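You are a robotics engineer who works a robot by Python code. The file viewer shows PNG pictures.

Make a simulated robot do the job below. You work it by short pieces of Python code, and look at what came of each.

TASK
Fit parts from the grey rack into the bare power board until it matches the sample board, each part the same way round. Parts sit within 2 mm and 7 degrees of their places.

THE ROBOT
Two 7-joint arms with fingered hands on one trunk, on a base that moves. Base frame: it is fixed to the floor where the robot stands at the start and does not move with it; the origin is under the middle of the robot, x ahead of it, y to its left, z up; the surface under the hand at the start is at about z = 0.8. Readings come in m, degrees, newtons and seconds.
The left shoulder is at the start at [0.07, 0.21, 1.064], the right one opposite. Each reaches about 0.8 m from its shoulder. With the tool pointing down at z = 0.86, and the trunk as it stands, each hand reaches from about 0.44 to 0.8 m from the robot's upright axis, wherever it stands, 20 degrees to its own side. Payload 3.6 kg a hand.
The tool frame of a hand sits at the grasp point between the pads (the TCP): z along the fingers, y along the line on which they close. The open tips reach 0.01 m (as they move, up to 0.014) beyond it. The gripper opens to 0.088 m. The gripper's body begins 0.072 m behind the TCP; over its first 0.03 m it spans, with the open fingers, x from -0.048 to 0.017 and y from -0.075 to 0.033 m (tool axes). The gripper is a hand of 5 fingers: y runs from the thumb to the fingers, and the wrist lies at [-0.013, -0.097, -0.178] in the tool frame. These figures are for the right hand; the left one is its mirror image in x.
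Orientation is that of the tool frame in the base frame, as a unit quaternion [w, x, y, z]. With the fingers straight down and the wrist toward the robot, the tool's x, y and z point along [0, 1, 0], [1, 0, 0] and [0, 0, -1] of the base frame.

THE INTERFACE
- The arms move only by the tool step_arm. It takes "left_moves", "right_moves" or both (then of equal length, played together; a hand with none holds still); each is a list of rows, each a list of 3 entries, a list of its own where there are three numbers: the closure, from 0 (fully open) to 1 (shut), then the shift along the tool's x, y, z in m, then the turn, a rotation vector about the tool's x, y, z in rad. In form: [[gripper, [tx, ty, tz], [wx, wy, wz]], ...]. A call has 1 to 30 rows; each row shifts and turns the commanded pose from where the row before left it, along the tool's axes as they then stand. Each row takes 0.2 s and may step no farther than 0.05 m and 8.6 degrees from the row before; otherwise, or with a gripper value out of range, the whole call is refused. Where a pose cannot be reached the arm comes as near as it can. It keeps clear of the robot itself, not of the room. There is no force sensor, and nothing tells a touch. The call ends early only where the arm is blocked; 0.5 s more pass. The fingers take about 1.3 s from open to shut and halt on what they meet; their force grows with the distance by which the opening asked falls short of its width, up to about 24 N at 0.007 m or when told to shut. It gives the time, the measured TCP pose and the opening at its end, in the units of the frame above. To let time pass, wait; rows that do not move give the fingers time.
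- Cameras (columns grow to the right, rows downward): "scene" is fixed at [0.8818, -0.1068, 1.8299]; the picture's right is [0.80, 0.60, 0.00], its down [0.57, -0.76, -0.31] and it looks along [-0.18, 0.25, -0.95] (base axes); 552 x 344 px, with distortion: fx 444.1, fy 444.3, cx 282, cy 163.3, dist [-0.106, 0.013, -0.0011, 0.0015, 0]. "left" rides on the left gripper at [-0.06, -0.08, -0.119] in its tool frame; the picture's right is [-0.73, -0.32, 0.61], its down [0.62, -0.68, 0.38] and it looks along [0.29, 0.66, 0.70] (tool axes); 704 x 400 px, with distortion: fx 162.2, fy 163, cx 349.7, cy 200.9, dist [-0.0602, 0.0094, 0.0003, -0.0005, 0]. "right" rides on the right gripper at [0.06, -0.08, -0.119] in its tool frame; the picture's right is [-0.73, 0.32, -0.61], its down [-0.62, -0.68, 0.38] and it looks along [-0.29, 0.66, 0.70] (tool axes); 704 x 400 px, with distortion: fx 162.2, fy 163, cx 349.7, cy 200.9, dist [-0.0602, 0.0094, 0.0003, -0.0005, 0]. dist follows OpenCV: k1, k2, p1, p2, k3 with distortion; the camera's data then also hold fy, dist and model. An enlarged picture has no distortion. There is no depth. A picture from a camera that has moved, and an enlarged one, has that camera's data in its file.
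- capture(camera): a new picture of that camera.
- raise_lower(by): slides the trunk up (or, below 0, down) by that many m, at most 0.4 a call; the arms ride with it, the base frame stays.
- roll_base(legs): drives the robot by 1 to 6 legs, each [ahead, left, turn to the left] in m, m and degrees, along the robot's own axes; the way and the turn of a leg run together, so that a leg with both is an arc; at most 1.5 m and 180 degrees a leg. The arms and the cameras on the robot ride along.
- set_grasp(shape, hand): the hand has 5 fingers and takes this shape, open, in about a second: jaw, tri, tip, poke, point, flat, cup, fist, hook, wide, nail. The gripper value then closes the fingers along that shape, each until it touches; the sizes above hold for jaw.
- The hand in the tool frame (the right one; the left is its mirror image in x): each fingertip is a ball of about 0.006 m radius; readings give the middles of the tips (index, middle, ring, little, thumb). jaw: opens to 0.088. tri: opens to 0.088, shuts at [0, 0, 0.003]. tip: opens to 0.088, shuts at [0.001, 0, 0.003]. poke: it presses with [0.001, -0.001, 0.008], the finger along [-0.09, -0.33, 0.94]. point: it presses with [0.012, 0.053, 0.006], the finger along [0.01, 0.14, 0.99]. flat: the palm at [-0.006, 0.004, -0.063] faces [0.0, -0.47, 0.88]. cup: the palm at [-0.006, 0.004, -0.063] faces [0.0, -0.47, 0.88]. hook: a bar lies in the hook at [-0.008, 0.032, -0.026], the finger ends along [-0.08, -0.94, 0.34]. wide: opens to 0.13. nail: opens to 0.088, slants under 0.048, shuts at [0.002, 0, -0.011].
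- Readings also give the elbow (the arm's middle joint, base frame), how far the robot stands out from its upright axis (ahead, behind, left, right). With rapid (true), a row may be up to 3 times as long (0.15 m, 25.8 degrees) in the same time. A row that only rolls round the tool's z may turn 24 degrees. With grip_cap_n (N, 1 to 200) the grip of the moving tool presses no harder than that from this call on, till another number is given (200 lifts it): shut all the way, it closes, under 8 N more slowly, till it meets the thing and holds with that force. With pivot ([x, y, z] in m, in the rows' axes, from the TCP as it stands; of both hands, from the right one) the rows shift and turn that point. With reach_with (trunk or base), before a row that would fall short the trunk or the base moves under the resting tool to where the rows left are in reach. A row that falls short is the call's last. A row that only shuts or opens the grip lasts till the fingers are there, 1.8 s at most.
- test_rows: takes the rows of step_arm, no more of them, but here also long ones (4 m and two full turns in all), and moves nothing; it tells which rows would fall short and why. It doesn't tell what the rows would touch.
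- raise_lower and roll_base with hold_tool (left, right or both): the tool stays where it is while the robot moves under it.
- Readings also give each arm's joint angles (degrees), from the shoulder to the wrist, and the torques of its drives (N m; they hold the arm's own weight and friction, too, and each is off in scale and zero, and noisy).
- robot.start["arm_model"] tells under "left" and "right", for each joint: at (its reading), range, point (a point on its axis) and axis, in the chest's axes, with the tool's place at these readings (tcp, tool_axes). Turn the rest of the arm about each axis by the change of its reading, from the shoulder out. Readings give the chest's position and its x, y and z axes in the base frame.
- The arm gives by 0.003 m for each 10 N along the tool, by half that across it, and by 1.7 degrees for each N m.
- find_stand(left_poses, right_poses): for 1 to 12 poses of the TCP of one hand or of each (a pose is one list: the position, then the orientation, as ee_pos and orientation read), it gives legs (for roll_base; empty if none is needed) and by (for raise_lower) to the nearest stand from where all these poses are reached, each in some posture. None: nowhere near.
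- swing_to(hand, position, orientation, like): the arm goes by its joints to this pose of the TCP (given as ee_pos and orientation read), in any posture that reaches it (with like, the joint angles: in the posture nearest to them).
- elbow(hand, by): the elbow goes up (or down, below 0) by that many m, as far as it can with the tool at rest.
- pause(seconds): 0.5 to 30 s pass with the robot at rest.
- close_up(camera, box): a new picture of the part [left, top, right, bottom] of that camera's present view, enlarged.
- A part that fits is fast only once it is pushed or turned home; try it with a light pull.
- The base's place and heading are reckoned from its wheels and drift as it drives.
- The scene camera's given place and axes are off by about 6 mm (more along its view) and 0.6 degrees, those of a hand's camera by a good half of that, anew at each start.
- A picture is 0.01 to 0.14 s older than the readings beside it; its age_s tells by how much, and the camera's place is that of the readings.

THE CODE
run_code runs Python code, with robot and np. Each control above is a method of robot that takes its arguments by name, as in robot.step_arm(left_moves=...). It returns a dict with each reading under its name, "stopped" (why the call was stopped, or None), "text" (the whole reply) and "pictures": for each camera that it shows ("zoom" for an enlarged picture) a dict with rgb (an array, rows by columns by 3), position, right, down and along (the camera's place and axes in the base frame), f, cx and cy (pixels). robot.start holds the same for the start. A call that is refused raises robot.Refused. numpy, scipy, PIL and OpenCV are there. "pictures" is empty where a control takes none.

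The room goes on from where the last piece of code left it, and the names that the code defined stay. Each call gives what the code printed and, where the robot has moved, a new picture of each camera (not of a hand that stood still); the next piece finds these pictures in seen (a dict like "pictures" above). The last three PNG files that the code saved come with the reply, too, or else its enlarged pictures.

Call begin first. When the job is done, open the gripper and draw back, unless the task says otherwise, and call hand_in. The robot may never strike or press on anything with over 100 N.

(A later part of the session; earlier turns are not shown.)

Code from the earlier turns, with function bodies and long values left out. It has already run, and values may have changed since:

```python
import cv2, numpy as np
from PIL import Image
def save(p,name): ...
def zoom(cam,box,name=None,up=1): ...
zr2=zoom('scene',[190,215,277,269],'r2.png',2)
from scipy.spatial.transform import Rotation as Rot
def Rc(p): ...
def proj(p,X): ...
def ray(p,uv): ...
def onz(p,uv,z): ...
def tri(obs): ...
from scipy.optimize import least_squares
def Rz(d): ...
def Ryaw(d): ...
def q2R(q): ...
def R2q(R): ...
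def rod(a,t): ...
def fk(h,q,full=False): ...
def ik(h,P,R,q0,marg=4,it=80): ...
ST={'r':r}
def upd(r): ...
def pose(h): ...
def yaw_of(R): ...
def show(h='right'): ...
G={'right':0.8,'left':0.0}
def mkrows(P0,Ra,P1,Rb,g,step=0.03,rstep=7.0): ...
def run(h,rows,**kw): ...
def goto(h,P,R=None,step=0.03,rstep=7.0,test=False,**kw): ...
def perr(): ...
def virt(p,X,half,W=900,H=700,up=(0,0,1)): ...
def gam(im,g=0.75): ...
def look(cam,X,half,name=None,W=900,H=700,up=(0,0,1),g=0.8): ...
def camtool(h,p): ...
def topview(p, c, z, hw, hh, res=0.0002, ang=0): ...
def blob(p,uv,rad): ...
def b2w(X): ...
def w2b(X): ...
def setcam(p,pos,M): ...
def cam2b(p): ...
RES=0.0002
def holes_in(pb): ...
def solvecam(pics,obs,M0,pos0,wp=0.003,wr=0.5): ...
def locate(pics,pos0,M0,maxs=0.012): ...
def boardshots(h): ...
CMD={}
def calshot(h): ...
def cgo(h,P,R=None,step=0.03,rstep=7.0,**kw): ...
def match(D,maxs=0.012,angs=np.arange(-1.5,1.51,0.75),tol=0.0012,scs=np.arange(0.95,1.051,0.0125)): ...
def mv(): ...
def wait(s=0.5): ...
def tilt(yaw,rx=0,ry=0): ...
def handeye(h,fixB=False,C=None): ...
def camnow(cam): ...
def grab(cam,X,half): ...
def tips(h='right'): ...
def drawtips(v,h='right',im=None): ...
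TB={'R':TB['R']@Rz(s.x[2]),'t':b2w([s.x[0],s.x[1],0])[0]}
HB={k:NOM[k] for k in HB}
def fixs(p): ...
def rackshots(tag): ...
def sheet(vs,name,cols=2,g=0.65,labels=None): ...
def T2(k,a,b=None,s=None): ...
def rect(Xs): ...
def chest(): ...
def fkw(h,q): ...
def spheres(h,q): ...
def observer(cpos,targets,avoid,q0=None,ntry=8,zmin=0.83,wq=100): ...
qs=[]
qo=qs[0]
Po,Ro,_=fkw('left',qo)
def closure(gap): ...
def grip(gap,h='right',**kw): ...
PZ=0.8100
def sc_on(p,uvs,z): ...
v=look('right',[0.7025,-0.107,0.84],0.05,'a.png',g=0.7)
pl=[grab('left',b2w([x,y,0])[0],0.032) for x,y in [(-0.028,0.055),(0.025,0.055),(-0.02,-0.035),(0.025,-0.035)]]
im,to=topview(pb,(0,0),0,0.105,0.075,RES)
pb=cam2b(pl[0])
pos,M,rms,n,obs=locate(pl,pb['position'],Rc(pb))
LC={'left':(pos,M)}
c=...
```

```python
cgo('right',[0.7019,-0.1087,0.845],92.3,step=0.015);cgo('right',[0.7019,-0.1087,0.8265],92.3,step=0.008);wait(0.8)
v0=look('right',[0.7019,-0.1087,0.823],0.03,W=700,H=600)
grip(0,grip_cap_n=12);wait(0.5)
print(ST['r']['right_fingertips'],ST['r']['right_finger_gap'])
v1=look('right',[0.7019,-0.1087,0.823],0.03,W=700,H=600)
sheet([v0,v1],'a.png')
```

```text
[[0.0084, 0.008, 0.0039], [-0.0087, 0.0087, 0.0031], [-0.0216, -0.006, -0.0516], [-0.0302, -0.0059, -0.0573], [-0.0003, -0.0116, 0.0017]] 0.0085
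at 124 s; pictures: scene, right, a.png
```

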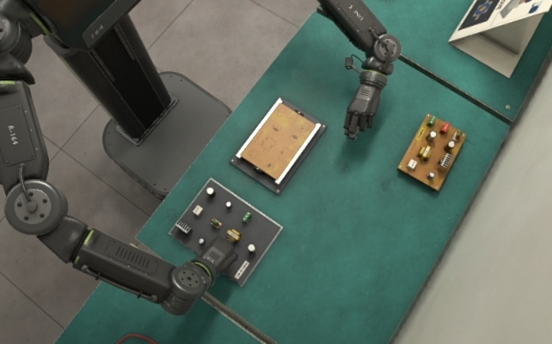

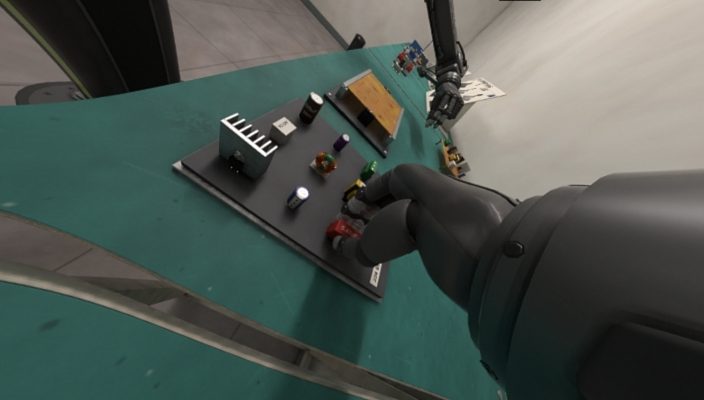

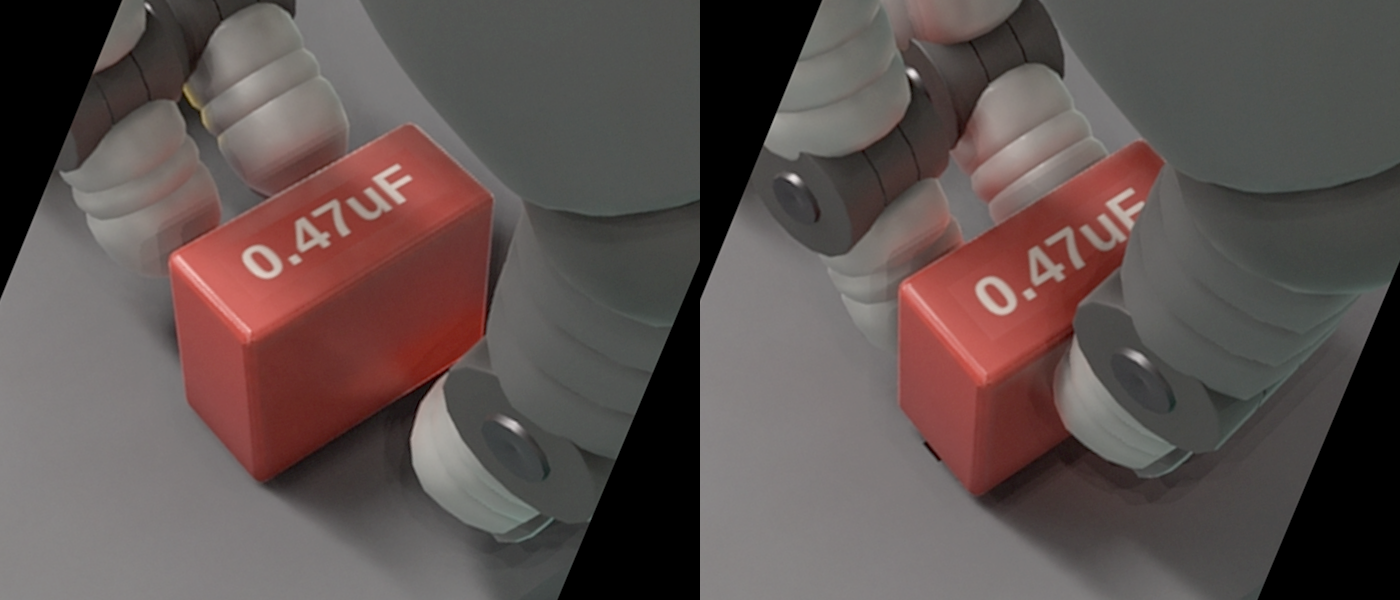

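```python
def fitpose(obs,t0,Rr0,st=0.003,sr=10,verbose=True,sig=2.0):
    # obs: list of (cam, part point, uv)
    def f(x):
        R=Rot.from_rotvec(x[3:]).as_matrix()@Rr0
        return np.concatenate([(proj(p,t0+x[:3]+R@np.array(X))[0]-uv)/sig for p,X,uv in obs]+[x[:3]/st,np.degrees(x[3:])/sr])
    s=least_squares(f,np.zeros(6),x_scale=[1e-3]*3+[0.02]*3);x=s.x
    t=t0+x[:3];R=Rot.from_rotvec(x[3:]).as_matrix()@Rr0
    if verbose:
        cov=np.sqrt(np.diag(np.linalg.inv(s.jac.T@s.jac)))
        print('t',np.round(t*1e3,2),'rpy',np.round(Rot.from_matrix(R).as_euler('xyz',degrees=True),2),'sd',np.round(cov[:3]*1e3,2),np.round(np.degrees(cov[3:]),2),'res',np.round(s.fun[:-6]*sig).astype(int).reshape(-1,2).tolist())
    return t,R
def bx(sx,sy,sz,d): return np.array([sx*d[0]/2,sy*d[1]/2,sz*d[2]])/1e3
dC=(25.2,11.2,20.5)
o0=[(v0,bx(*s,dC),uv) for s,uv in [((-1,1,1),(170,257)),((-1,-1,1),(248,344)),((1,1,1),(411,123)),((1,-1,1),(494,196)),((-1,-1,0),(263,484)),((-1,1,0),(187,404)),((1,-1,0),(486,336))]]
t0_,R0_=fitpose(o0,np.array([0.7019,-0.1087,PZ]),Rz(92.3-90),st=0.001)
o1=[(v1,bx(*s,dC),uv) for s,uv in [((-1,1,1),(199,285)),((-1,-1,1),(282,386)),((1,1,1),(441,138)),((-1,-1,0),(278,497)),((-1,1,0),(200,405))]]
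t1_,R1_=fitpose(o1,np.array([0.7019,-0.1087,PZ]),Rz(92.3-90),st=0.001)
print(ST['r']['right_ee_pos'],CMD['right'][0])
```

```text
t [ 701.92 -106.95  810.73] rpy [ 0.11 -1.22  2.19] sd [0.23 0.3  0.46] [0.44 0.37 0.38] res [[-1, 1], [1, 1], [-1, -4], [0, -1], [0, 1], [4, -2], [-2, 6]]
t [ 702.32 -108.22  810.93] rpy [ 8.07 -1.99  2.7 ] sd [0.25 0.37 0.54] [0.49 0.45 0.45] res [[0, 1], [1, -1], [0, 0], [-2, 0], [2, 0]]
[0.7024, -0.1086, 0.8271] [ 0.7019 -0.1087  0.8265]
at 124 s; pictures: none, as the robot has not moved
```

```python
grip(0.022);wait(0.3)
cgo('right',[0.7019,-0.1055,0.8265],92.3);wait(1.0)
v0=look('right',[0.7019,-0.107,0.823],0.03,W=700,H=600);print(ST['r']['right_fingertips'],ST['r']['right_finger_gap'])
grip(0,grip_cap_n=12);wait(0.5)
print(ST['r']['right_fingertips'],ST['r']['right_finger_gap'])
v1=look('right',[0.7019,-0.107,0.823],0.03,W=700,H=600)
def wire(d,z0=0):
    E=[]
    for z in (0,1):
        c=[bx(*s,z,d)+[0,0,z0] for s in [(-1,-1),(1,-1),(1,1),(-1,1)]];E+=[(c[i],c[(i+1)%4]) for i in range(4)]
    E+=[(bx(*s,0,d)+[0,0,z0],bx(*s,1,d)+[0,0,z0]) for s in [(-1,-1),(1,-1),(1,1),(-1,1)]]
    return E
def draw(v,E,t,R,im=None,col=(0,255,255),g=0.7):
    im=gam(v['rgb'],g) if im is None else im
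    for a,b in E:
        u=proj(v,[t+R@a,t+R@b]);cv2.line(im,tuple(int(round(x*16)) for x in u[0]),tuple(int(round(x*16)) for x in u[1]),col,1,cv2.LINE_AA,4)
    return im
sheet([draw(x,wire(dC),t0_,R0_) for x in (v0,v1)],'a.png')
```

```text
Traceback (most recent call last):
  File "code28", line 2, in <module>
    grip(0.022);wait(0.3)
                ~~~~^^^^^
  File "code15", line 3, in wait
    def wait(s=0.5): return upd(robot.pause(seconds=s))
                                ~~~~~~~~~~~^^^^^^^^^^^
Refused: 0.3 is not a number from 0.5 to 30
at 126 s; pictures: scene, right
```

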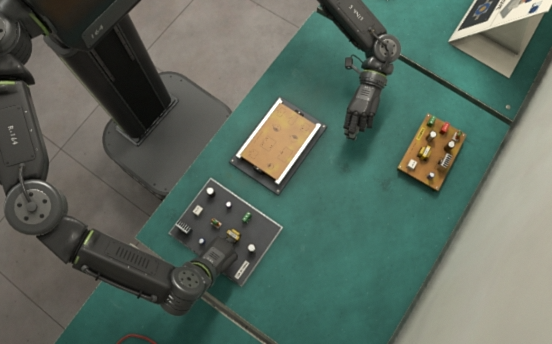

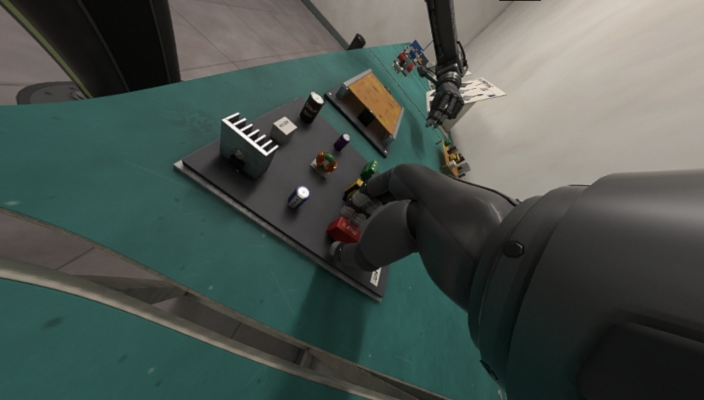

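```python
cgo('right',[0.7019,-0.1058,0.8265],92.3);wait(1.0)
v0=look('right',[0.7019,-0.107,0.823],0.03,W=700,H=600);print(ST['r']['right_fingertips'],ST['r']['right_finger_gap'])
grip(0,grip_cap_n=12);wait(0.5)
print(ST['r']['right_fingertips'],ST['r']['right_finger_gap'])
v1=look('right',[0.7019,-0.107,0.823],0.03,W=700,H=600)
def wire(d,z0=0):
    E=[]
    for z in (0,1):
        c=[bx(*s,z,d)+[0,0,z0] for s in [(-1,-1),(1,-1),(1,1),(-1,1)]];E+=[(c[i],c[(i+1)%4]) for i in range(4)]
    E+=[(bx(*s,0,d)+[0,0,z0],bx(*s,1,d)+[0,0,z0]) for s in [(-1,-1),(1,-1),(1,1),(-1,1)]]
    return E
def draw(v,E,t,R,im=None,col=(0,255,255),g=0.7):
    im=gam(v['rgb'],g) if im is None else im
    for a,b in E:
        u=proj(v,[t+R@a,t+R@b]);cv2.line(im,tuple(int(round(x*16)) for x in u[0]),tuple(int(round(x*16)) for x in u[1]),col,1,cv2.LINE_AA,4)
    return im
sheet([draw(x,wire(dC),t0_,R0_) for x in (v0,v1)],'a.png')
```

```text
[[0.0068, 0.0168, 0.0032], [-0.0076, 0.0174, 0.0031], [-0.0207, -0.0061, -0.0471], [-0.0294, -0.007, -0.0522], [0.0002, -0.018, 0.0021]] 0.0231
[[0.0069, 0.0099, 0.0031], [-0.0073, 0.0085, 0.0027], [-0.0207, -0.0063, -0.0517], [-0.0296, -0.0071, -0.0569], [0.0001, -0.0102, 0.0023]] 0.009
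at 129 s; pictures: scene, right, a.png
```

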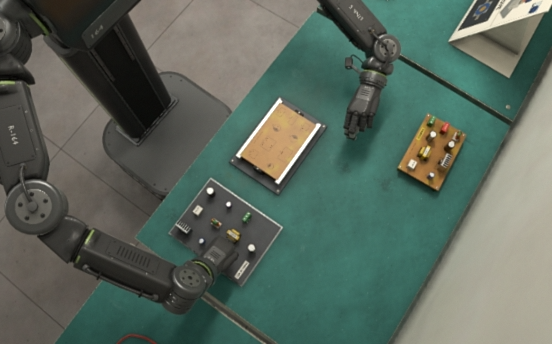

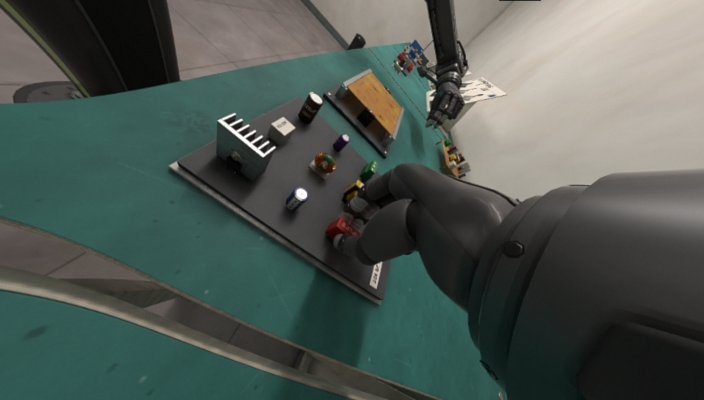

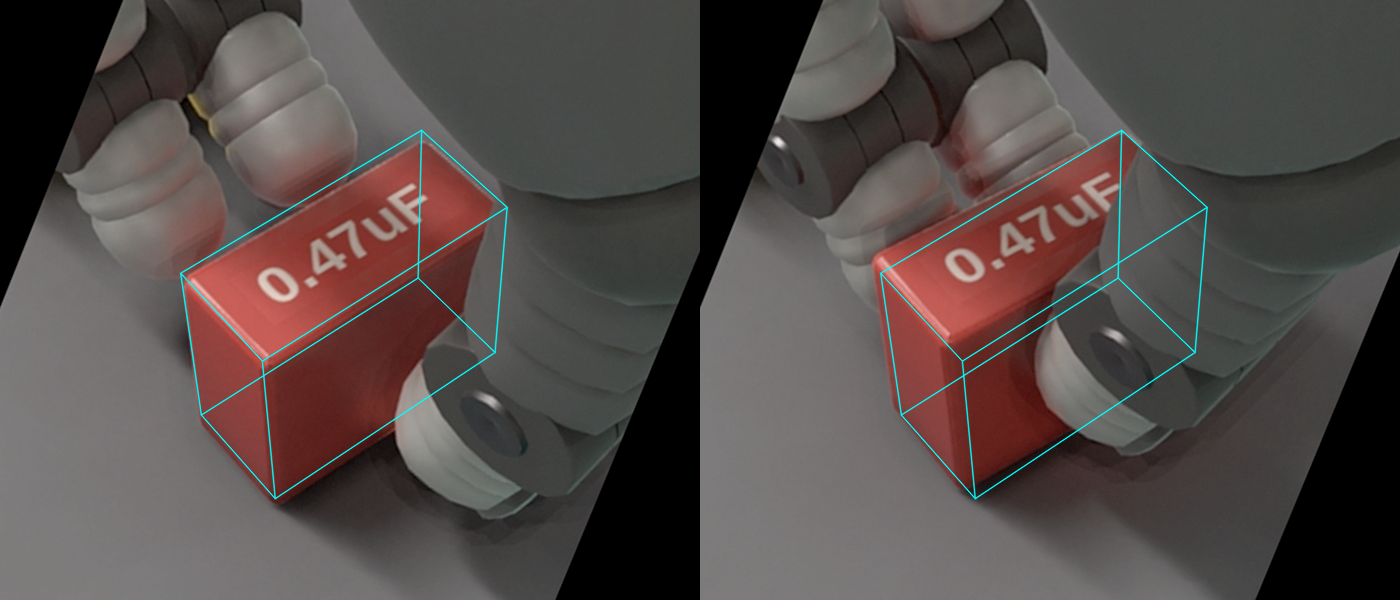

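```python
P=CMD['right'][0]
cgo('right',P+[0,0,0.012],step=0.003);cgo('right',P+[0,0,0.075],step=0.015)
print(ST['r']['right_finger_gap'])
FC={'J1':(-38,64),'C1':(-2,64),'L1':(35,64),'C3':(-22,24),'C2':(28,24),'T1':(-16,-22),'Q1':(32,-22),'K1':(-30,-64),'C4':(22,-66)}
FC={k:np.array([v[0],v[1],0])/1e3 for k,v in FC.items()}
yB=Rot.from_matrix(TB['R']).as_euler('xyz',degrees=True)[2]
X=b2w(FC['C1'])[0]
cgo('right',[0.66,0.10,0.91],50);cgo('right',X+[0,0,0.07],yB);cgo('right',X+[0,0,0.030],yB,step=0.01);wait(1.0);perr();show()
def loc(h,k=None,extra=()):
    if h=='left': pics=[grab('left',b2w([x,y,0])[0],0.032) for x,y in [(-0.028,0.055),(0.025,0.055),(-0.02,-0.035),(0.025,-0.035)]]
    else: pics=boardshots(h)
    pics+=list(extra)
    pb=cam2b(pics[0]);pos,M,rms,n,obs=locate(pics,pb['position'],Rc(pb),maxs=0.012 if h=='left' else 0.006)
    print(h,'n',n,'rms %.2f'%rms,'dpos',np.round((pos-pb['position'])*1e3,2),'drot',np.round(np.degrees(Rot.from_matrix(M.T@Rc(pb)).as_rotvec()),2))
    LC[h]=(pos,M);return pos,M
def bviews(k,z,half=0.024,W=780,H=700):
    out={}
    for h in ('left','right'):
        X=FC[k]+[0,0,z];p=grab(h,b2w(X)[0],half*1.02)
        pos,M=loc(h,k,[p]);out[h]=virt(setcam(p,pos,M),X,half,W,H)
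    return out
V=bviews('C1',0.014);sheet([V['left'],V['right']],'a.png',g=0.75)
```

```text
0.0088
   err mm [-2.29  0.36  2.34] deg [-0.07 -0.41 -0.24]
right P [0.6409 0.2578 0.8616] yaw 1.62 z [ 0.007 -0.001 -1.   ] gap 0.0088 q [83.2, -1.2, -111.1, 86.9, 44.2, -72.5, 102.2] t 139.9
left n 19 rms 0.30 dpos [ 1.54 -0.56  1.66] drot [ 0.06  0.03 -0.24]
right n 22 rms 0.18 dpos [-3.07  0.51 -0.08] drot [ 0.06 -0.42 -0.18]
at 140 s; pictures: scene, right, a.png
```

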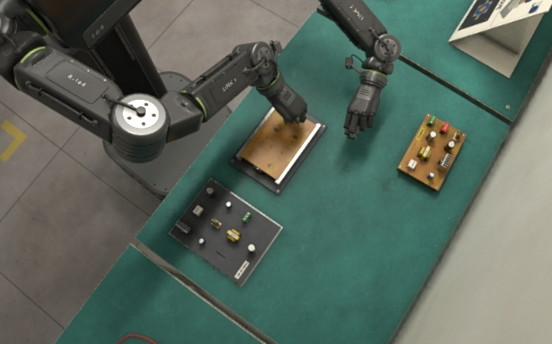

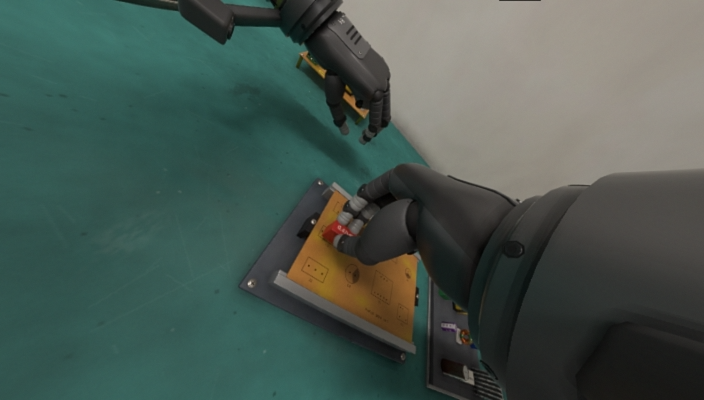

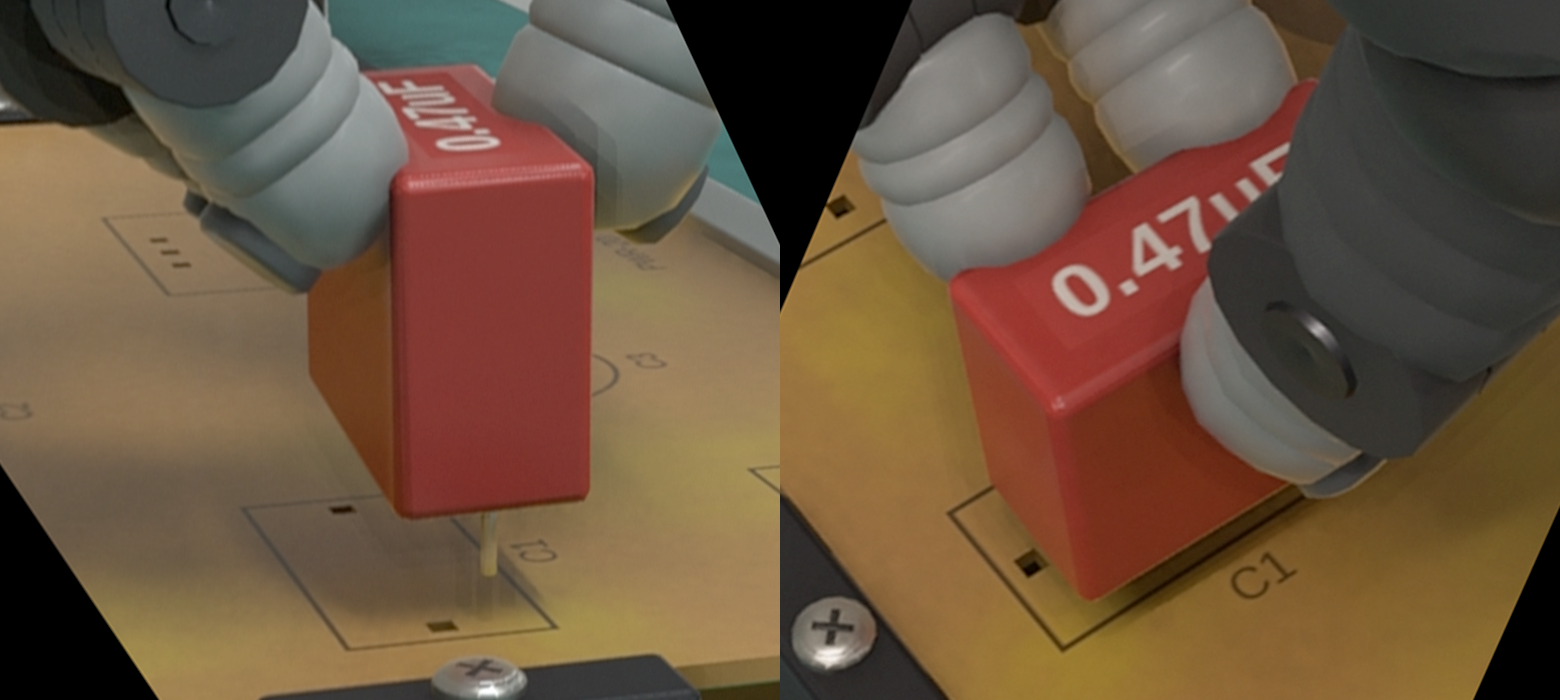

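```python
dC=(11.2,25.2,20.5)
def ob(h,d,l,off=0): return [(V[h],bx(*s,d) if len(s)==3 and isinstance(s,tuple) else np.array(s)/1e3,(uv[0]-(780 if h=='right' else 0),uv[1])) for s,uv in l]
o=ob('left',dC,[((1,1,1),(393,178)),((-1,1,1),(593,166)),((1,1,0),(398,521)),((-1,1,0),(590,501)),((1,-1,0),(308,375)),((-1,-1,1),(488,64))])+ob('right',dC,[((1,1,1),(948,274)),((-1,1,1),(1057,408)),((-1,1,0),(1090,604)),((1,1,0),(996,501)),((1,-1,1),(1310,76))])
t,R=fitpose(o,FC['C1']+[0,0,0.008],np.eye(3))
for L in (4,4.5,5): print(L,proj(V['left'],t+R@np.array([0,0.01125,-L/1e3])))
print(ST['r']['right_fingertips'])
```

```text
t [-5.72 63.58  8.01] rpy [-3.61  1.94 -3.06] sd [0.06 0.07 0.05] [0.18 0.2  0.19] res [[5, 3], [-2, -1], [6, -1], [-1, -1], [8, 3], [-11, -1], [1, 6], [-3, 3], [0, 2], [-2, -20], [3, 1]]
4 [[491.80586296 564.08877483]]
4.5 [[491.86510144 571.80456142]]
5 [[491.92422555 579.50545241]]
[[0.0067, 0.0101, 0.0031], [-0.0073, 0.0085, 0.0027], [-0.0209, -0.004, -0.0552], [-0.0316, -0.0047, -0.0586], [0.0001, -0.0102, 0.0023]]
at 140 s; pictures: none, as the robot has not moved
```

```python
def edgefit(obs,t0,Rr0,prm0,model,sp=0.5,st=0.004,sr=8,verbose=True,sig=1.5):
    # obs: (h, key, uv); model(prm)-> dict key -> point (3,) or segment (a,b,r) in mm
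    keys=list(prm0)
    def un(x): return t0+x[:3],Rot.from_rotvec(x[3:6]).as_matrix()@Rr0,{k:prm0[k]+x[6+i] for i,k in enumerate(keys)}
    def f(x):
        t,R,prm=un(x);m=model(prm);out=[]
        for p,key,uv in obs:
            e=m[key];uv=np.array(uv,float)
            if isinstance(e,tuple) and e[0] is 'circ':
                th=np.linspace(0,2*np.pi,361);C=(np.array(e[1])+e[2]*np.c_[np.cos(th),np.sin(th),0*th])/1e3
                u=proj(p,t+C@R.T);i=np.linalg.norm(u[:-1]-uv,axis=1).argmin();d=u[i+1]-u[i-1 if i else -2];n=np.array([d[1],-d[0]])/np.linalg.norm(d)
                if n@(u[i]-u.mean(0))<0:n=-n
                out.append([((uv-u[i])@n-e[3]/1e3*p['f']/((t+R@C[i]-p['position'])@p['along']))/sig])
            elif isinstance(e,tuple):
                a=t+R@np.array(e[0])/1e3;b=t+R@np.array(e[1])/1e3;d=ray(p,uv)[0];n=np.cross(b-a,d);n/=np.linalg.norm(n)
                dist=n@(p['position']-a);sc=p['f']/np.linalg.norm((a+b)/2-p['position'])
                if len(e)>3 and e[2]>0:
                    s_=np.sign(n@((a+b)/2-(t+R@np.array(e[3])/1e3)));out.append([(dist*s_-e[2]/1e3)*sc/sig])
                else: out.append([(abs(dist)-e[2]/1e3 if e[2]>0 else dist)*sc/sig])
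            else: out.append((proj(p,t+R@np.array(e)/1e3)[0]-uv)/sig)
        return np.concatenate(out+[x[:3]/st,np.degrees(x[3:6])/sr,x[6:]/sp])
    s=least_squares(f,np.zeros(6+len(keys)),x_scale=[1e-3]*3+[0.02]*3+[1]*len(keys),loss='soft_l1',f_scale=2);t,R,prm=un(s.x)
    if verbose:
        cov=np.sqrt(np.diag(np.linalg.inv(s.jac.T@s.jac)))
        print('t',np.round(t*1e3,2),'rpy',np.round(Rot.from_matrix(R).as_euler('xyz',degrees=True),2),'sd',np.round(cov[:3]*1e3,2),np.round(np.degrees(cov[3:6]),2),{k:round(float(x),2) for k,x in prm.items()})
        print('   res',np.round(s.fun[:len(s.fun)-6-len(keys)]*sig,0).astype(int).tolist())
    return t,R,prm
def boxm(w,l,h,r=0,z0=0,cx=0,cy=0,pre=''):
    m={};S={'+':1,'-':-1};c=(cx,cy,z0+h/2);a=w/2-r;b=l/2-r;Z={'t':z0+h-r,'b':z0+r}
    for sx in S:
        for sy in S:
            m[pre+'v'+sx+sy]=((cx+S[sx]*a,cy+S[sy]*b,Z['b']),(cx+S[sx]*a,cy+S[sy]*b,Z['t']),r,c)
            for z in Z: m[pre+z+sx+sy]=[cx+S[sx]*w/2,cy+S[sy]*l/2,z0+(h if z=='t' else 0)]
        for z in Z:
            m[pre+z+sx+'x']=((cx+S[sx]*a,cy-b,Z[z]),(cx+S[sx]*a,cy+b,Z[z]),r,c)
            m[pre+z+sx+'y']=((cx-a,cy+S[sx]*b,Z[z]),(cx+a,cy+S[sx]*b,Z[z]),r,c)
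    return m
def pinsm(k,L):
    m={}
    for i,p in enumerate((HB[k]-FC[k])*1e3):
        m['p%d'%i]=[p[0],p[1],-L];m['pl%d'%i]=((p[0],p[1],-L),(p[0],p[1],0),0)
    return m
def drawm(v,m,t,R,col=(0,255,255),g=0.75,im=None):
    E=[]
    for k,e in m.items():
        if isinstance(e,tuple) and isinstance(e[0],str):
            th=np.linspace(0,2*np.pi,37);C=(np.array(e[1])+e[2]*np.c_[np.cos(th),np.sin(th),0*th])/1e3;E+=[(C[i],C[i+1]) for i in range(0,36,2)]
        elif isinstance(e,tuple): E.append((np.array(e[0])/1e3,np.array(e[1])/1e3))
    return draw(v,E,t,R,im,col,g)
def O(l,W=780): return [(V['left'],k,uv) if uv[0]<W else (V['right'],k,(uv[0]-W,uv[1])) for k,*uvs in l for uv in uvs]
mC1=lambda p:{**boxm(p['w'],p['l'],p['h'],p['r']),**pinsm('C1',p['L'])}
o=O([('v-+',(594,250),(591,470)),('b+y',(430,517),(570,503)),('b+x',(330,409),(385,492)),('v+-',(308,300),(309,360)),('t-y',(385,70),(470,65)),('t-x',(500,79),(570,146)),('p0',(489,576)),('pl0',(488,525)),
 ('v++',(955,310),(991,485)),('b+y',(1010,519),(1070,587)),('b-x',(1120,586),(1270,492)),('t+x',(1105,190),(1260,120))])
t,R,prm=edgefit(o,t,R,dict(w=11,l=26,h=20.5,r=0.8,L=4.8),mC1)
sheet([drawm(V[h],mC1({**prm,'r':0}),t,R) for h in V],'a.png')
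```

```text
code32:10: SyntaxWarning: "is" with 'str' literal. Did you mean "=="?
  if isinstance(e,tuple) and e[0] is 'circ':
t [-5.53 63.54  7.82] rpy [-2.87  0.94 -2.82] sd [0.07 0.17 0.12] [0.32 0.29 0.31] {'w': 11.65, 'l': 26.14, 'h': 20.84, 'r': 0.68, 'L': 4.68}
   res [0, 1, 1, -1, 1, 0, 1, 1, 0, 0, 5, -1, -1, 0, 0, 0, -3, 5, -1, 0, -3, 4, -10]
at 140 s; pictures: a.png
```

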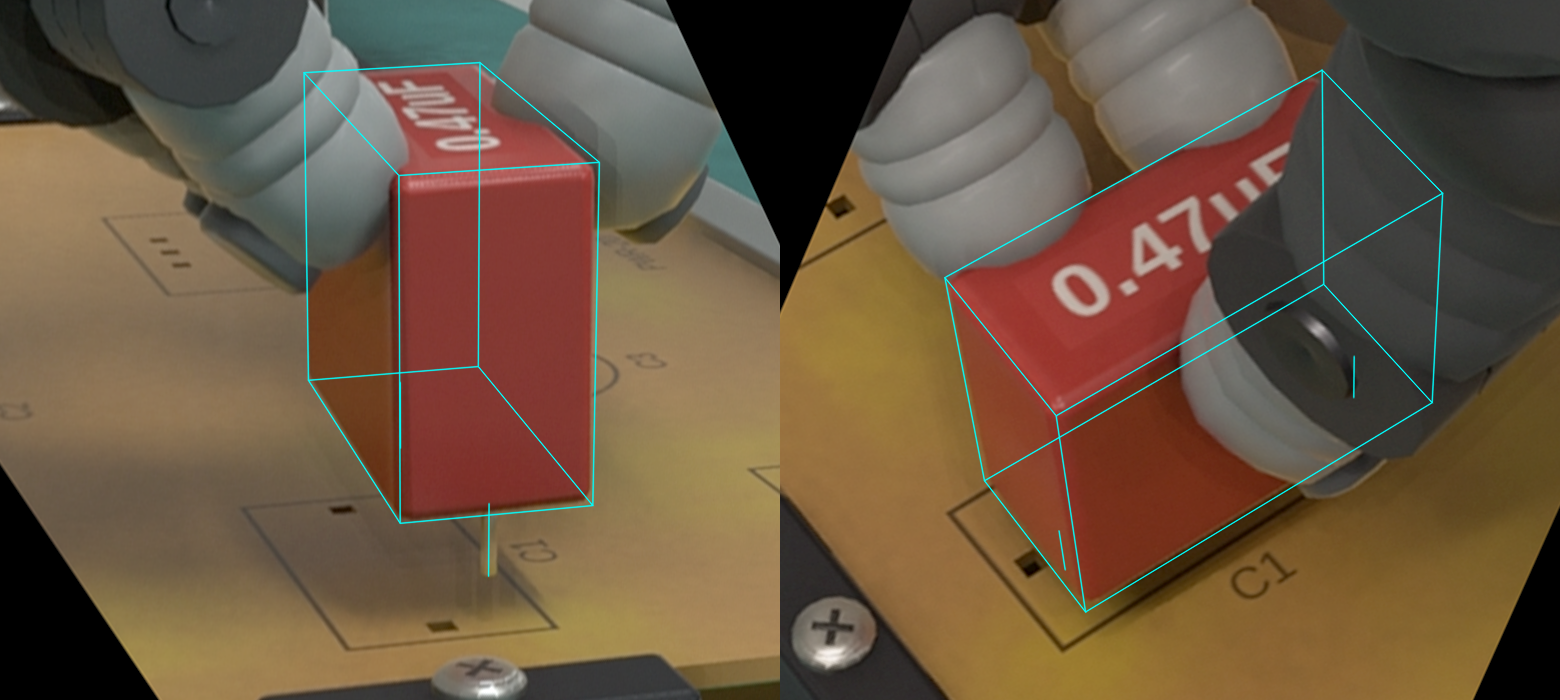

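```python
def bv(h,X,half,W=780,H=700):
    p=grab(h,b2w(X)[0],half*1.05);return virt(setcam(p,*LC[h]),X,half,W,H)
X=t+R@np.array([0,0.011,0.008])
V2={h:bv(h,X,0.015) for h in ('left','right')}
sheet([V2['left'],V2['right']]+[drawm(V2[h],mC1({**prm,'r':0}),t,R) for h in V2],'a.png',g=0.6)
```

```text
at 140 s; pictures: a.png
```

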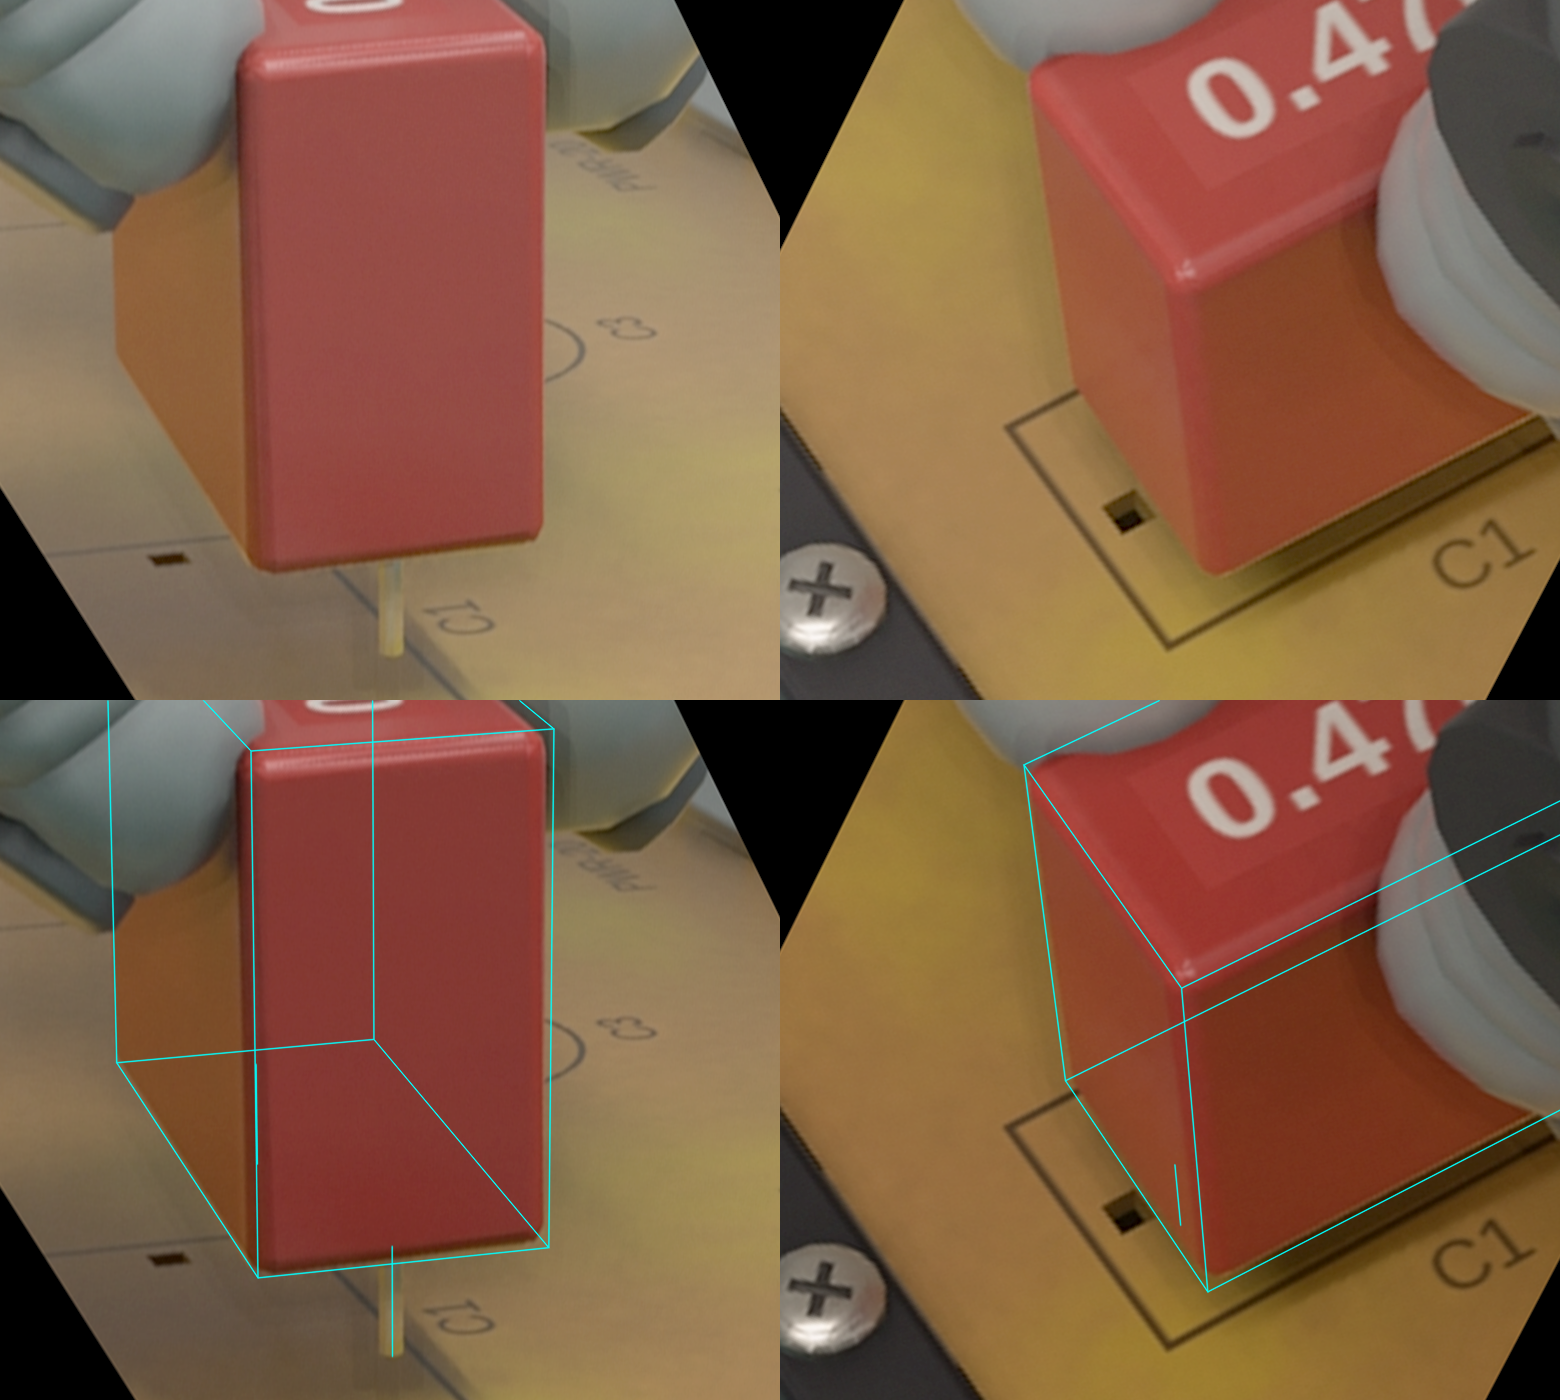

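```python
import inspect
HELD={}
def attach(t,R):
    pos,M=LC['right'];HELD['t']=M@(t-pos);HELD['R']=M@R
def partnow():
    pos,M=LC['right'];return pos+M.T@HELD['t'],M.T@HELD['R']
def rpy(R): return np.round(Rot.from_matrix(R).as_euler('xyz',degrees=True),2)
def correct(td,Rd=np.eye(3),gain=1.0,rot=True,step=0.004):
    t,R=partnow();P,Rh=CMD['right']
    dR=TB['R']@Rd@R.T@TB['R'].T if rot else np.eye(3)
    Xw=b2w(t)[0]
    cgo('right',P+gain*(TB['R']@(td-t))+(dR-np.eye(3))@(P-Xw),dR@Rh,step=step,rstep=2.5)
def servo(k,z,n=4,tol=0.00012,off=(0,0)):
    td=FC[k]+[off[0],off[1],z]
    for i in range(n):
        t,R=partnow();ea=np.degrees(Rot.from_matrix(R).magnitude())
        if np.linalg.norm((td-t)[:2])<tol and abs(td[2]-t[2])<0.0005 and ea<0.5: break
        correct(td,rot=ea>0.4);wait(1.2);loc('right');t,R=partnow();print('    part',np.round((t-FC[k])*1e3,2),rpy(R))
attach(t,R);pC1=prm
servo('C1',0.0065)
V=bviews('C1',0.011,half=0.02);t,R=partnow()
sheet([V['left'],V['right']]+[drawm(V[h],mC1({**prm,'r':0}),t,R) for h in V],'a.png',g=0.7)
```

```text
right n 24 rms 0.20 dpos [-2.23  0.34  0.4 ] drot [ 0.03 -0.27 -0.22]
    part [ 0.51 -0.2   6.87] [-0.06  0.13 -0.02]
right n 24 rms 0.18 dpos [-1.41  0.52 -0.05] drot [ 0.01 -0.26 -0.22]
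    part [0.79 0.16 6.04] [-0.07  0.15 -0.02]
right n 25 rms 0.26 dpos [-0.4  -0.02  1.01] drot [ 0.03 -0.25 -0.22]
    part [ 1.   -0.51  7.53] [-0.05  0.15 -0.02]
right n 23 rms 0.26 dpos [-0.65 -0.4   0.72] drot [ 0.03 -0.26 -0.22]
    part [-0.24 -0.38  6.22] [-0.05  0.15 -0.02]
left n 15 rms 0.36 dpos [ 1.49 -0.57  1.67] drot [ 0.06  0.02 -0.23]
right n 23 rms 0.27 dpos [-0.66 -0.42  0.72] drot [ 0.04 -0.27 -0.22]
at 148 s; pictures: scene, right, a.png
```

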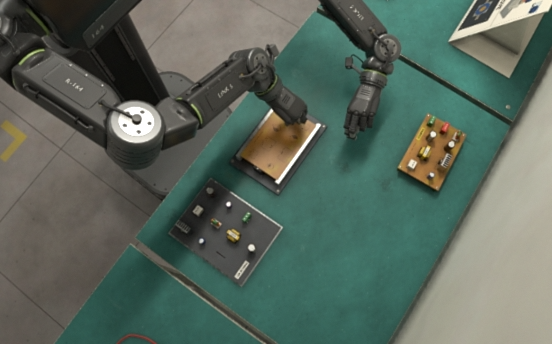

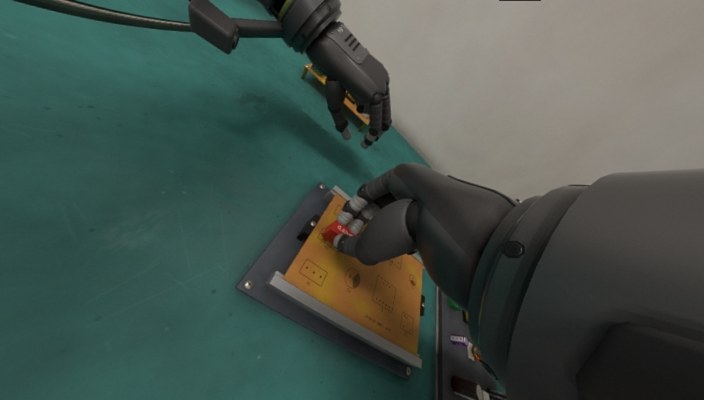

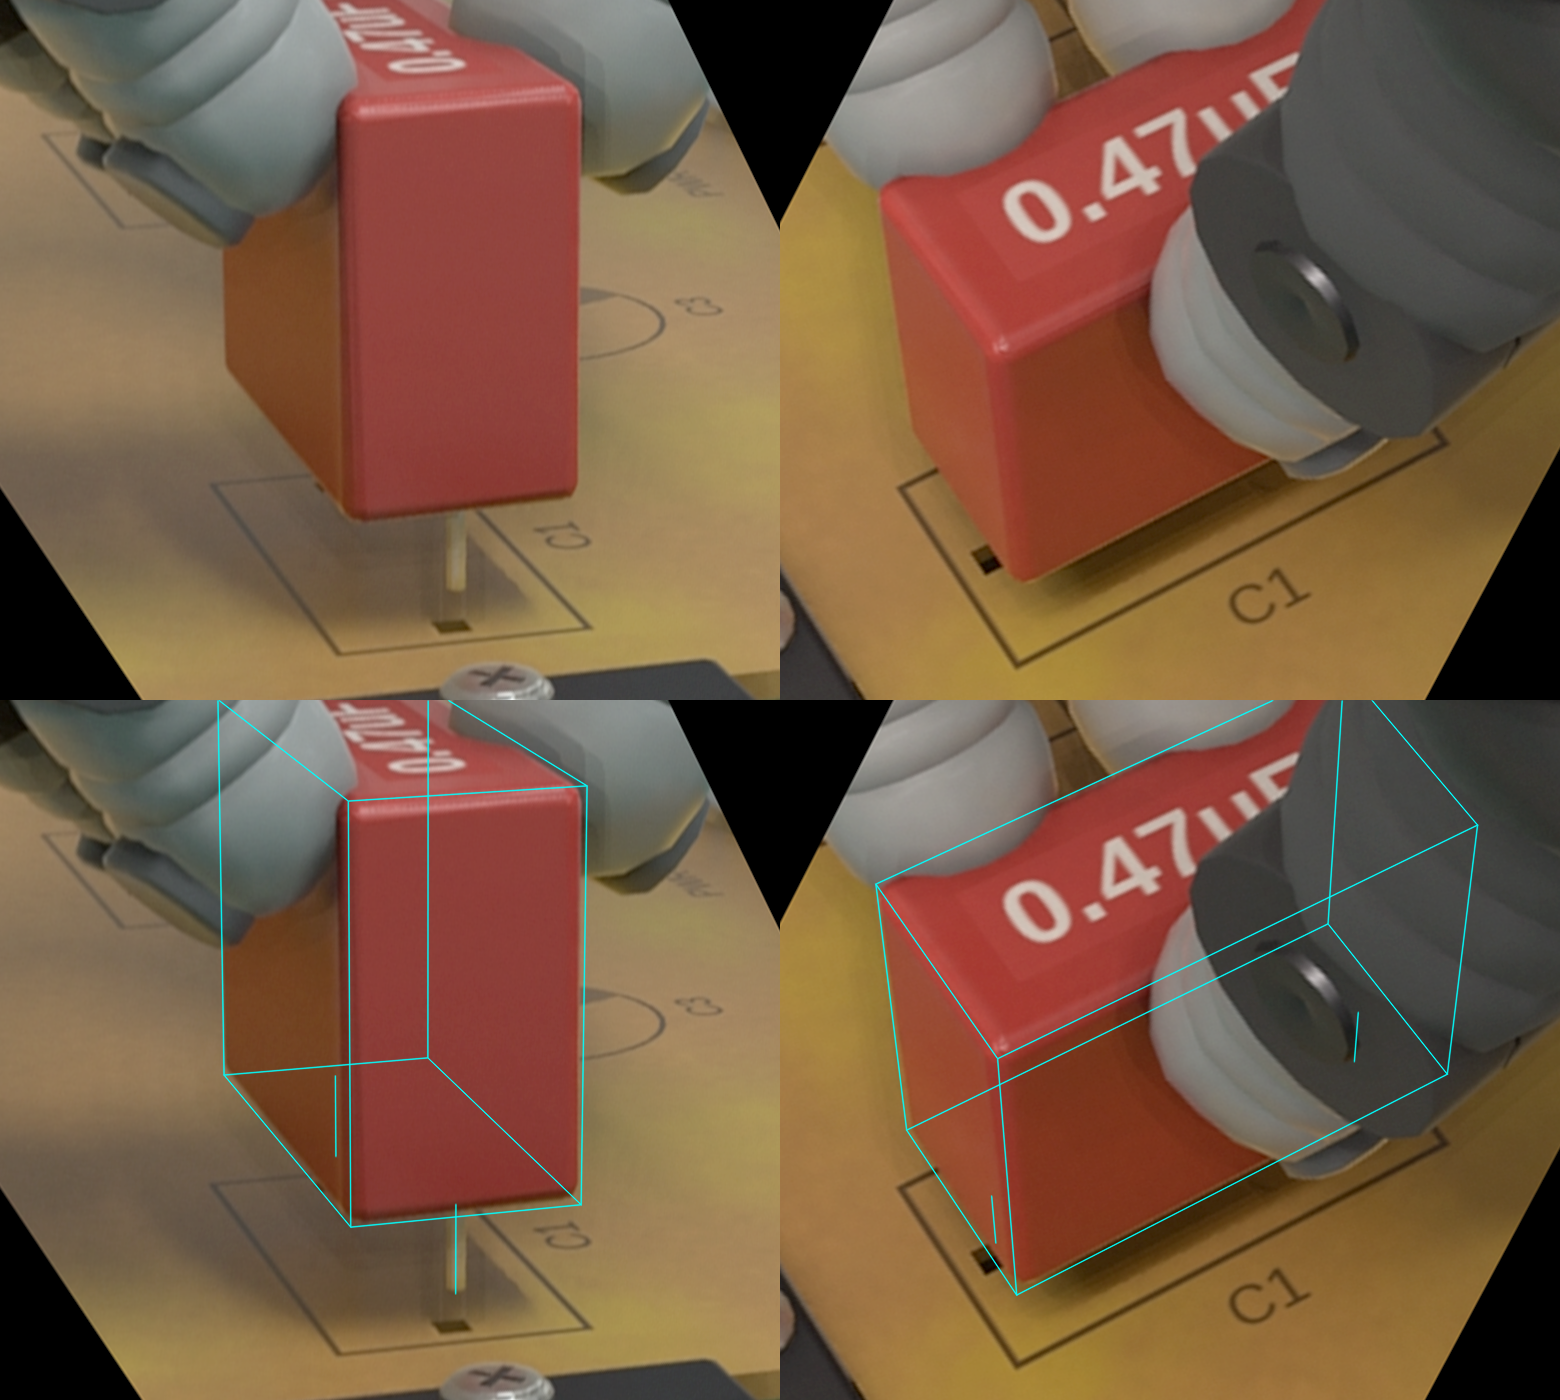

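```python
def loc(h,k=None,extra=(),quiet=False):
    if h=='left': pics=[grab('left',b2w([x,y,0])[0],0.032) for x,y in [(-0.028,0.055),(0.025,0.055),(-0.02,-0.035),(0.025,-0.035)]]
    else: pics=boardshots(h)
    pics+=list(extra)
    pb=cam2b(pics[0]);pos,M,rms,n,obs=locate(pics,pb['position'],Rc(pb),maxs=0.012 if h=='left' else 0.007)
    if not quiet or n<10 or rms>0.5: print(h,'n',n,'rms %.2f'%rms,'dpos',np.round((pos-pb['position'])*1e3,2),'drot',np.round(np.degrees(Rot.from_matrix(M.T@Rc(pb)).as_rotvec()),2))
    LC[h]=(pos,M);return pos,M
def rep(k):
    loc('right',quiet=True);t,R=partnow();print('    part',np.round((t-FC[k])*1e3,2),rpy(R),'cmd',np.round((w2b(CMD['right'][0])[0]-FC[k])*1e3,2),ST['r']['right_joint angles'],ST['r']['time']);return t-FC[k]
for i in range(3): wait(1.5);rep('C1')
for i in range(2): run('right',[[G['right'],[0,0,0],[0,0,0]]]*5);rep('C1')
wait(2);rep('C1')
```

```text
part [-0.24 -0.36  6.23] [-0.05  0.15 -0.02] cmd [ 0.85  0.06 27.79] [82.7, 1.3, -111.1, 88.9, 41.2, -68.6, 102.2] 149.1
    part [-0.22 -0.38  6.22] [-0.06  0.15 -0.02] cmd [ 0.85  0.06 27.79] [82.7, 1.3, -111.1, 88.9, 41.2, -68.6, 102.2] 150.6
    part [-0.22 -0.38  6.2 ] [-0.06  0.15 -0.02] cmd [ 0.85  0.06 27.79] [82.7, 1.3, -111.1, 88.9, 41.2, -68.6, 102.2] 152.1
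    part [-0.25 -0.34  6.25] [-0.04  0.15 -0.02] cmd [ 0.85  0.06 27.79] [82.7, 1.3, -111.1, 88.9, 41.2, -68.6, 102.2] 153.2
    part [-0.23 -0.37  6.21] [-0.06  0.15 -0.02] cmd [ 0.85  0.06 27.79] [82.7, 1.3, -111.1, 88.9, 41.2, -68.6, 102.2] 154.5
    part [-0.22 -0.38  6.2 ] [-0.06  0.15 -0.02] cmd [ 0.85  0.06 27.79] [82.7, 1.3, -111.1, 88.9, 41.2, -68.6, 102.2] 156.5
at 157 s; pictures: scene, 298_zoom.png, 300_zoom.png, 301_zoom.png
```

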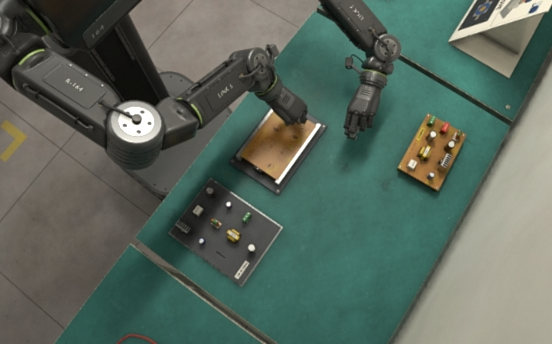

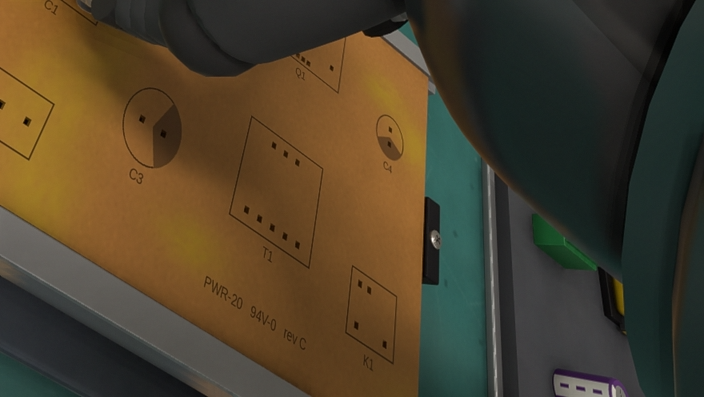

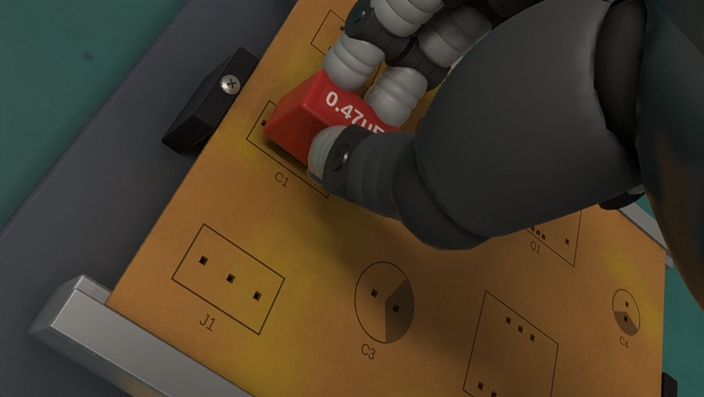

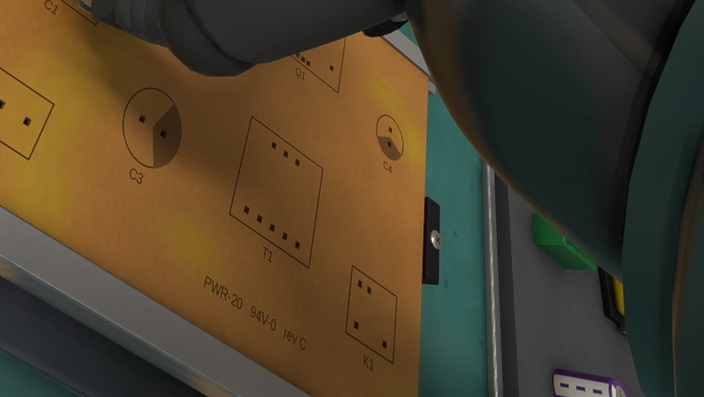

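```python
def nudge(d,w=0.8,k=None):
    cgo('right',CMD['right'][0]+TB['R']@(np.array(d)/1e3),step=0.002)
    if w: wait(w)
    if k: print(d,end='');return rep(k)
for d in [(0.1,0.2,0),(0.1,0.2,0),(0,0,-0.2),(0,0,-0.2),(0,0,-0.2)]: nudge(d,k='C1')
Image.fromarray(np.zeros((8,8,3),np.uint8)).save('a.png')
```

```text
(0.1, 0.2, 0)    part [-0.25 -0.35  6.22] [-0.06  0.15 -0.02] cmd [ 0.95  0.26 27.79] [82.7, 1.3, -111.1, 88.9, 41.2, -68.6, 102.2] 157.6
(0.1, 0.2, 0)    part [0.02 0.02 6.41] [-0.05  0.16 -0.03] cmd [ 1.05  0.46 27.79] [82.7, 1.3, -111.1, 88.8, 41.2, -68.5, 102.1] 158.7
(0, 0, -0.2)    part [0.2  0.47 5.69] [-0.02  0.17 -0.01] cmd [ 1.05  0.46 27.59] [82.6, 1.2, -111.1, 88.5, 41.2, -68.5, 102.1] 160.0
(0, 0, -0.2)    part [-0.33  0.17  4.78] [-0.04  0.17 -0.03] cmd [ 1.05  0.46 27.39] [82.5, 1.2, -111.1, 88.6, 41.0, -68.5, 102.2] 161.3
(0, 0, -0.2)    part [0.11 0.73 5.09] [-0.03  0.15 -0.02] cmd [ 1.05  0.46 27.19] [82.5, 1.1, -111.1, 88.5, 41.1, -68.5, 102.1] 162.3
at 162 s; pictures: scene, a.png
```

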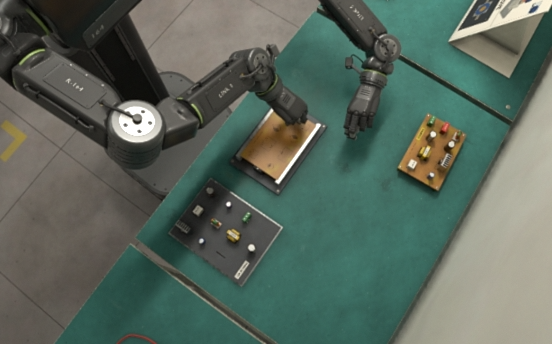

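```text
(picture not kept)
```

```python
TRK={'z':0.0}
def trunk(by,w=0.5):
    r=upd(robot.raise_lower(by=float(by)));TRK['z']+=by
    for h in CMD: CMD[h]=(CMD[h][0]+[0,0,by],CMD[h][1])
    if w: wait(w)
    return r
for by in [0.002,0.002,-0.002,-0.001]:
    trunk(by);print(by,end='');rep('C1')
Image.fromarray(np.zeros((8,8,3),np.uint8)).save('a.png')
```

```text
0.002    part [0.37 1.16 7.35] [ 0.    0.16 -0.01] cmd [ 1.05  0.46 29.19] [83.1, 0.8, -111.7, 88.4, 41.6, -68.0, 102.5] 163.5
0.002    part [0.27 1.35 9.32] [-0.    0.15 -0.01] cmd [ 1.05  0.46 31.19] [83.3, 0.9, -111.5, 88.6, 41.8, -68.2, 102.4] 164.9
-0.002    part [0.39 0.21 7.23] [-0.06  0.15 -0.03] cmd [ 1.05  0.46 29.19] [83.1, 1.0, -111.6, 88.6, 41.5, -68.1, 102.5] 166.1
-0.001    part [0.59 0.67 6.56] [-0.03  0.16 -0.01] cmd [ 1.05  0.46 28.19] [83.0, 0.9, -111.7, 88.3, 41.5, -68.0, 102.5] 167.2
at 167 s; pictures: scene, a.png
```

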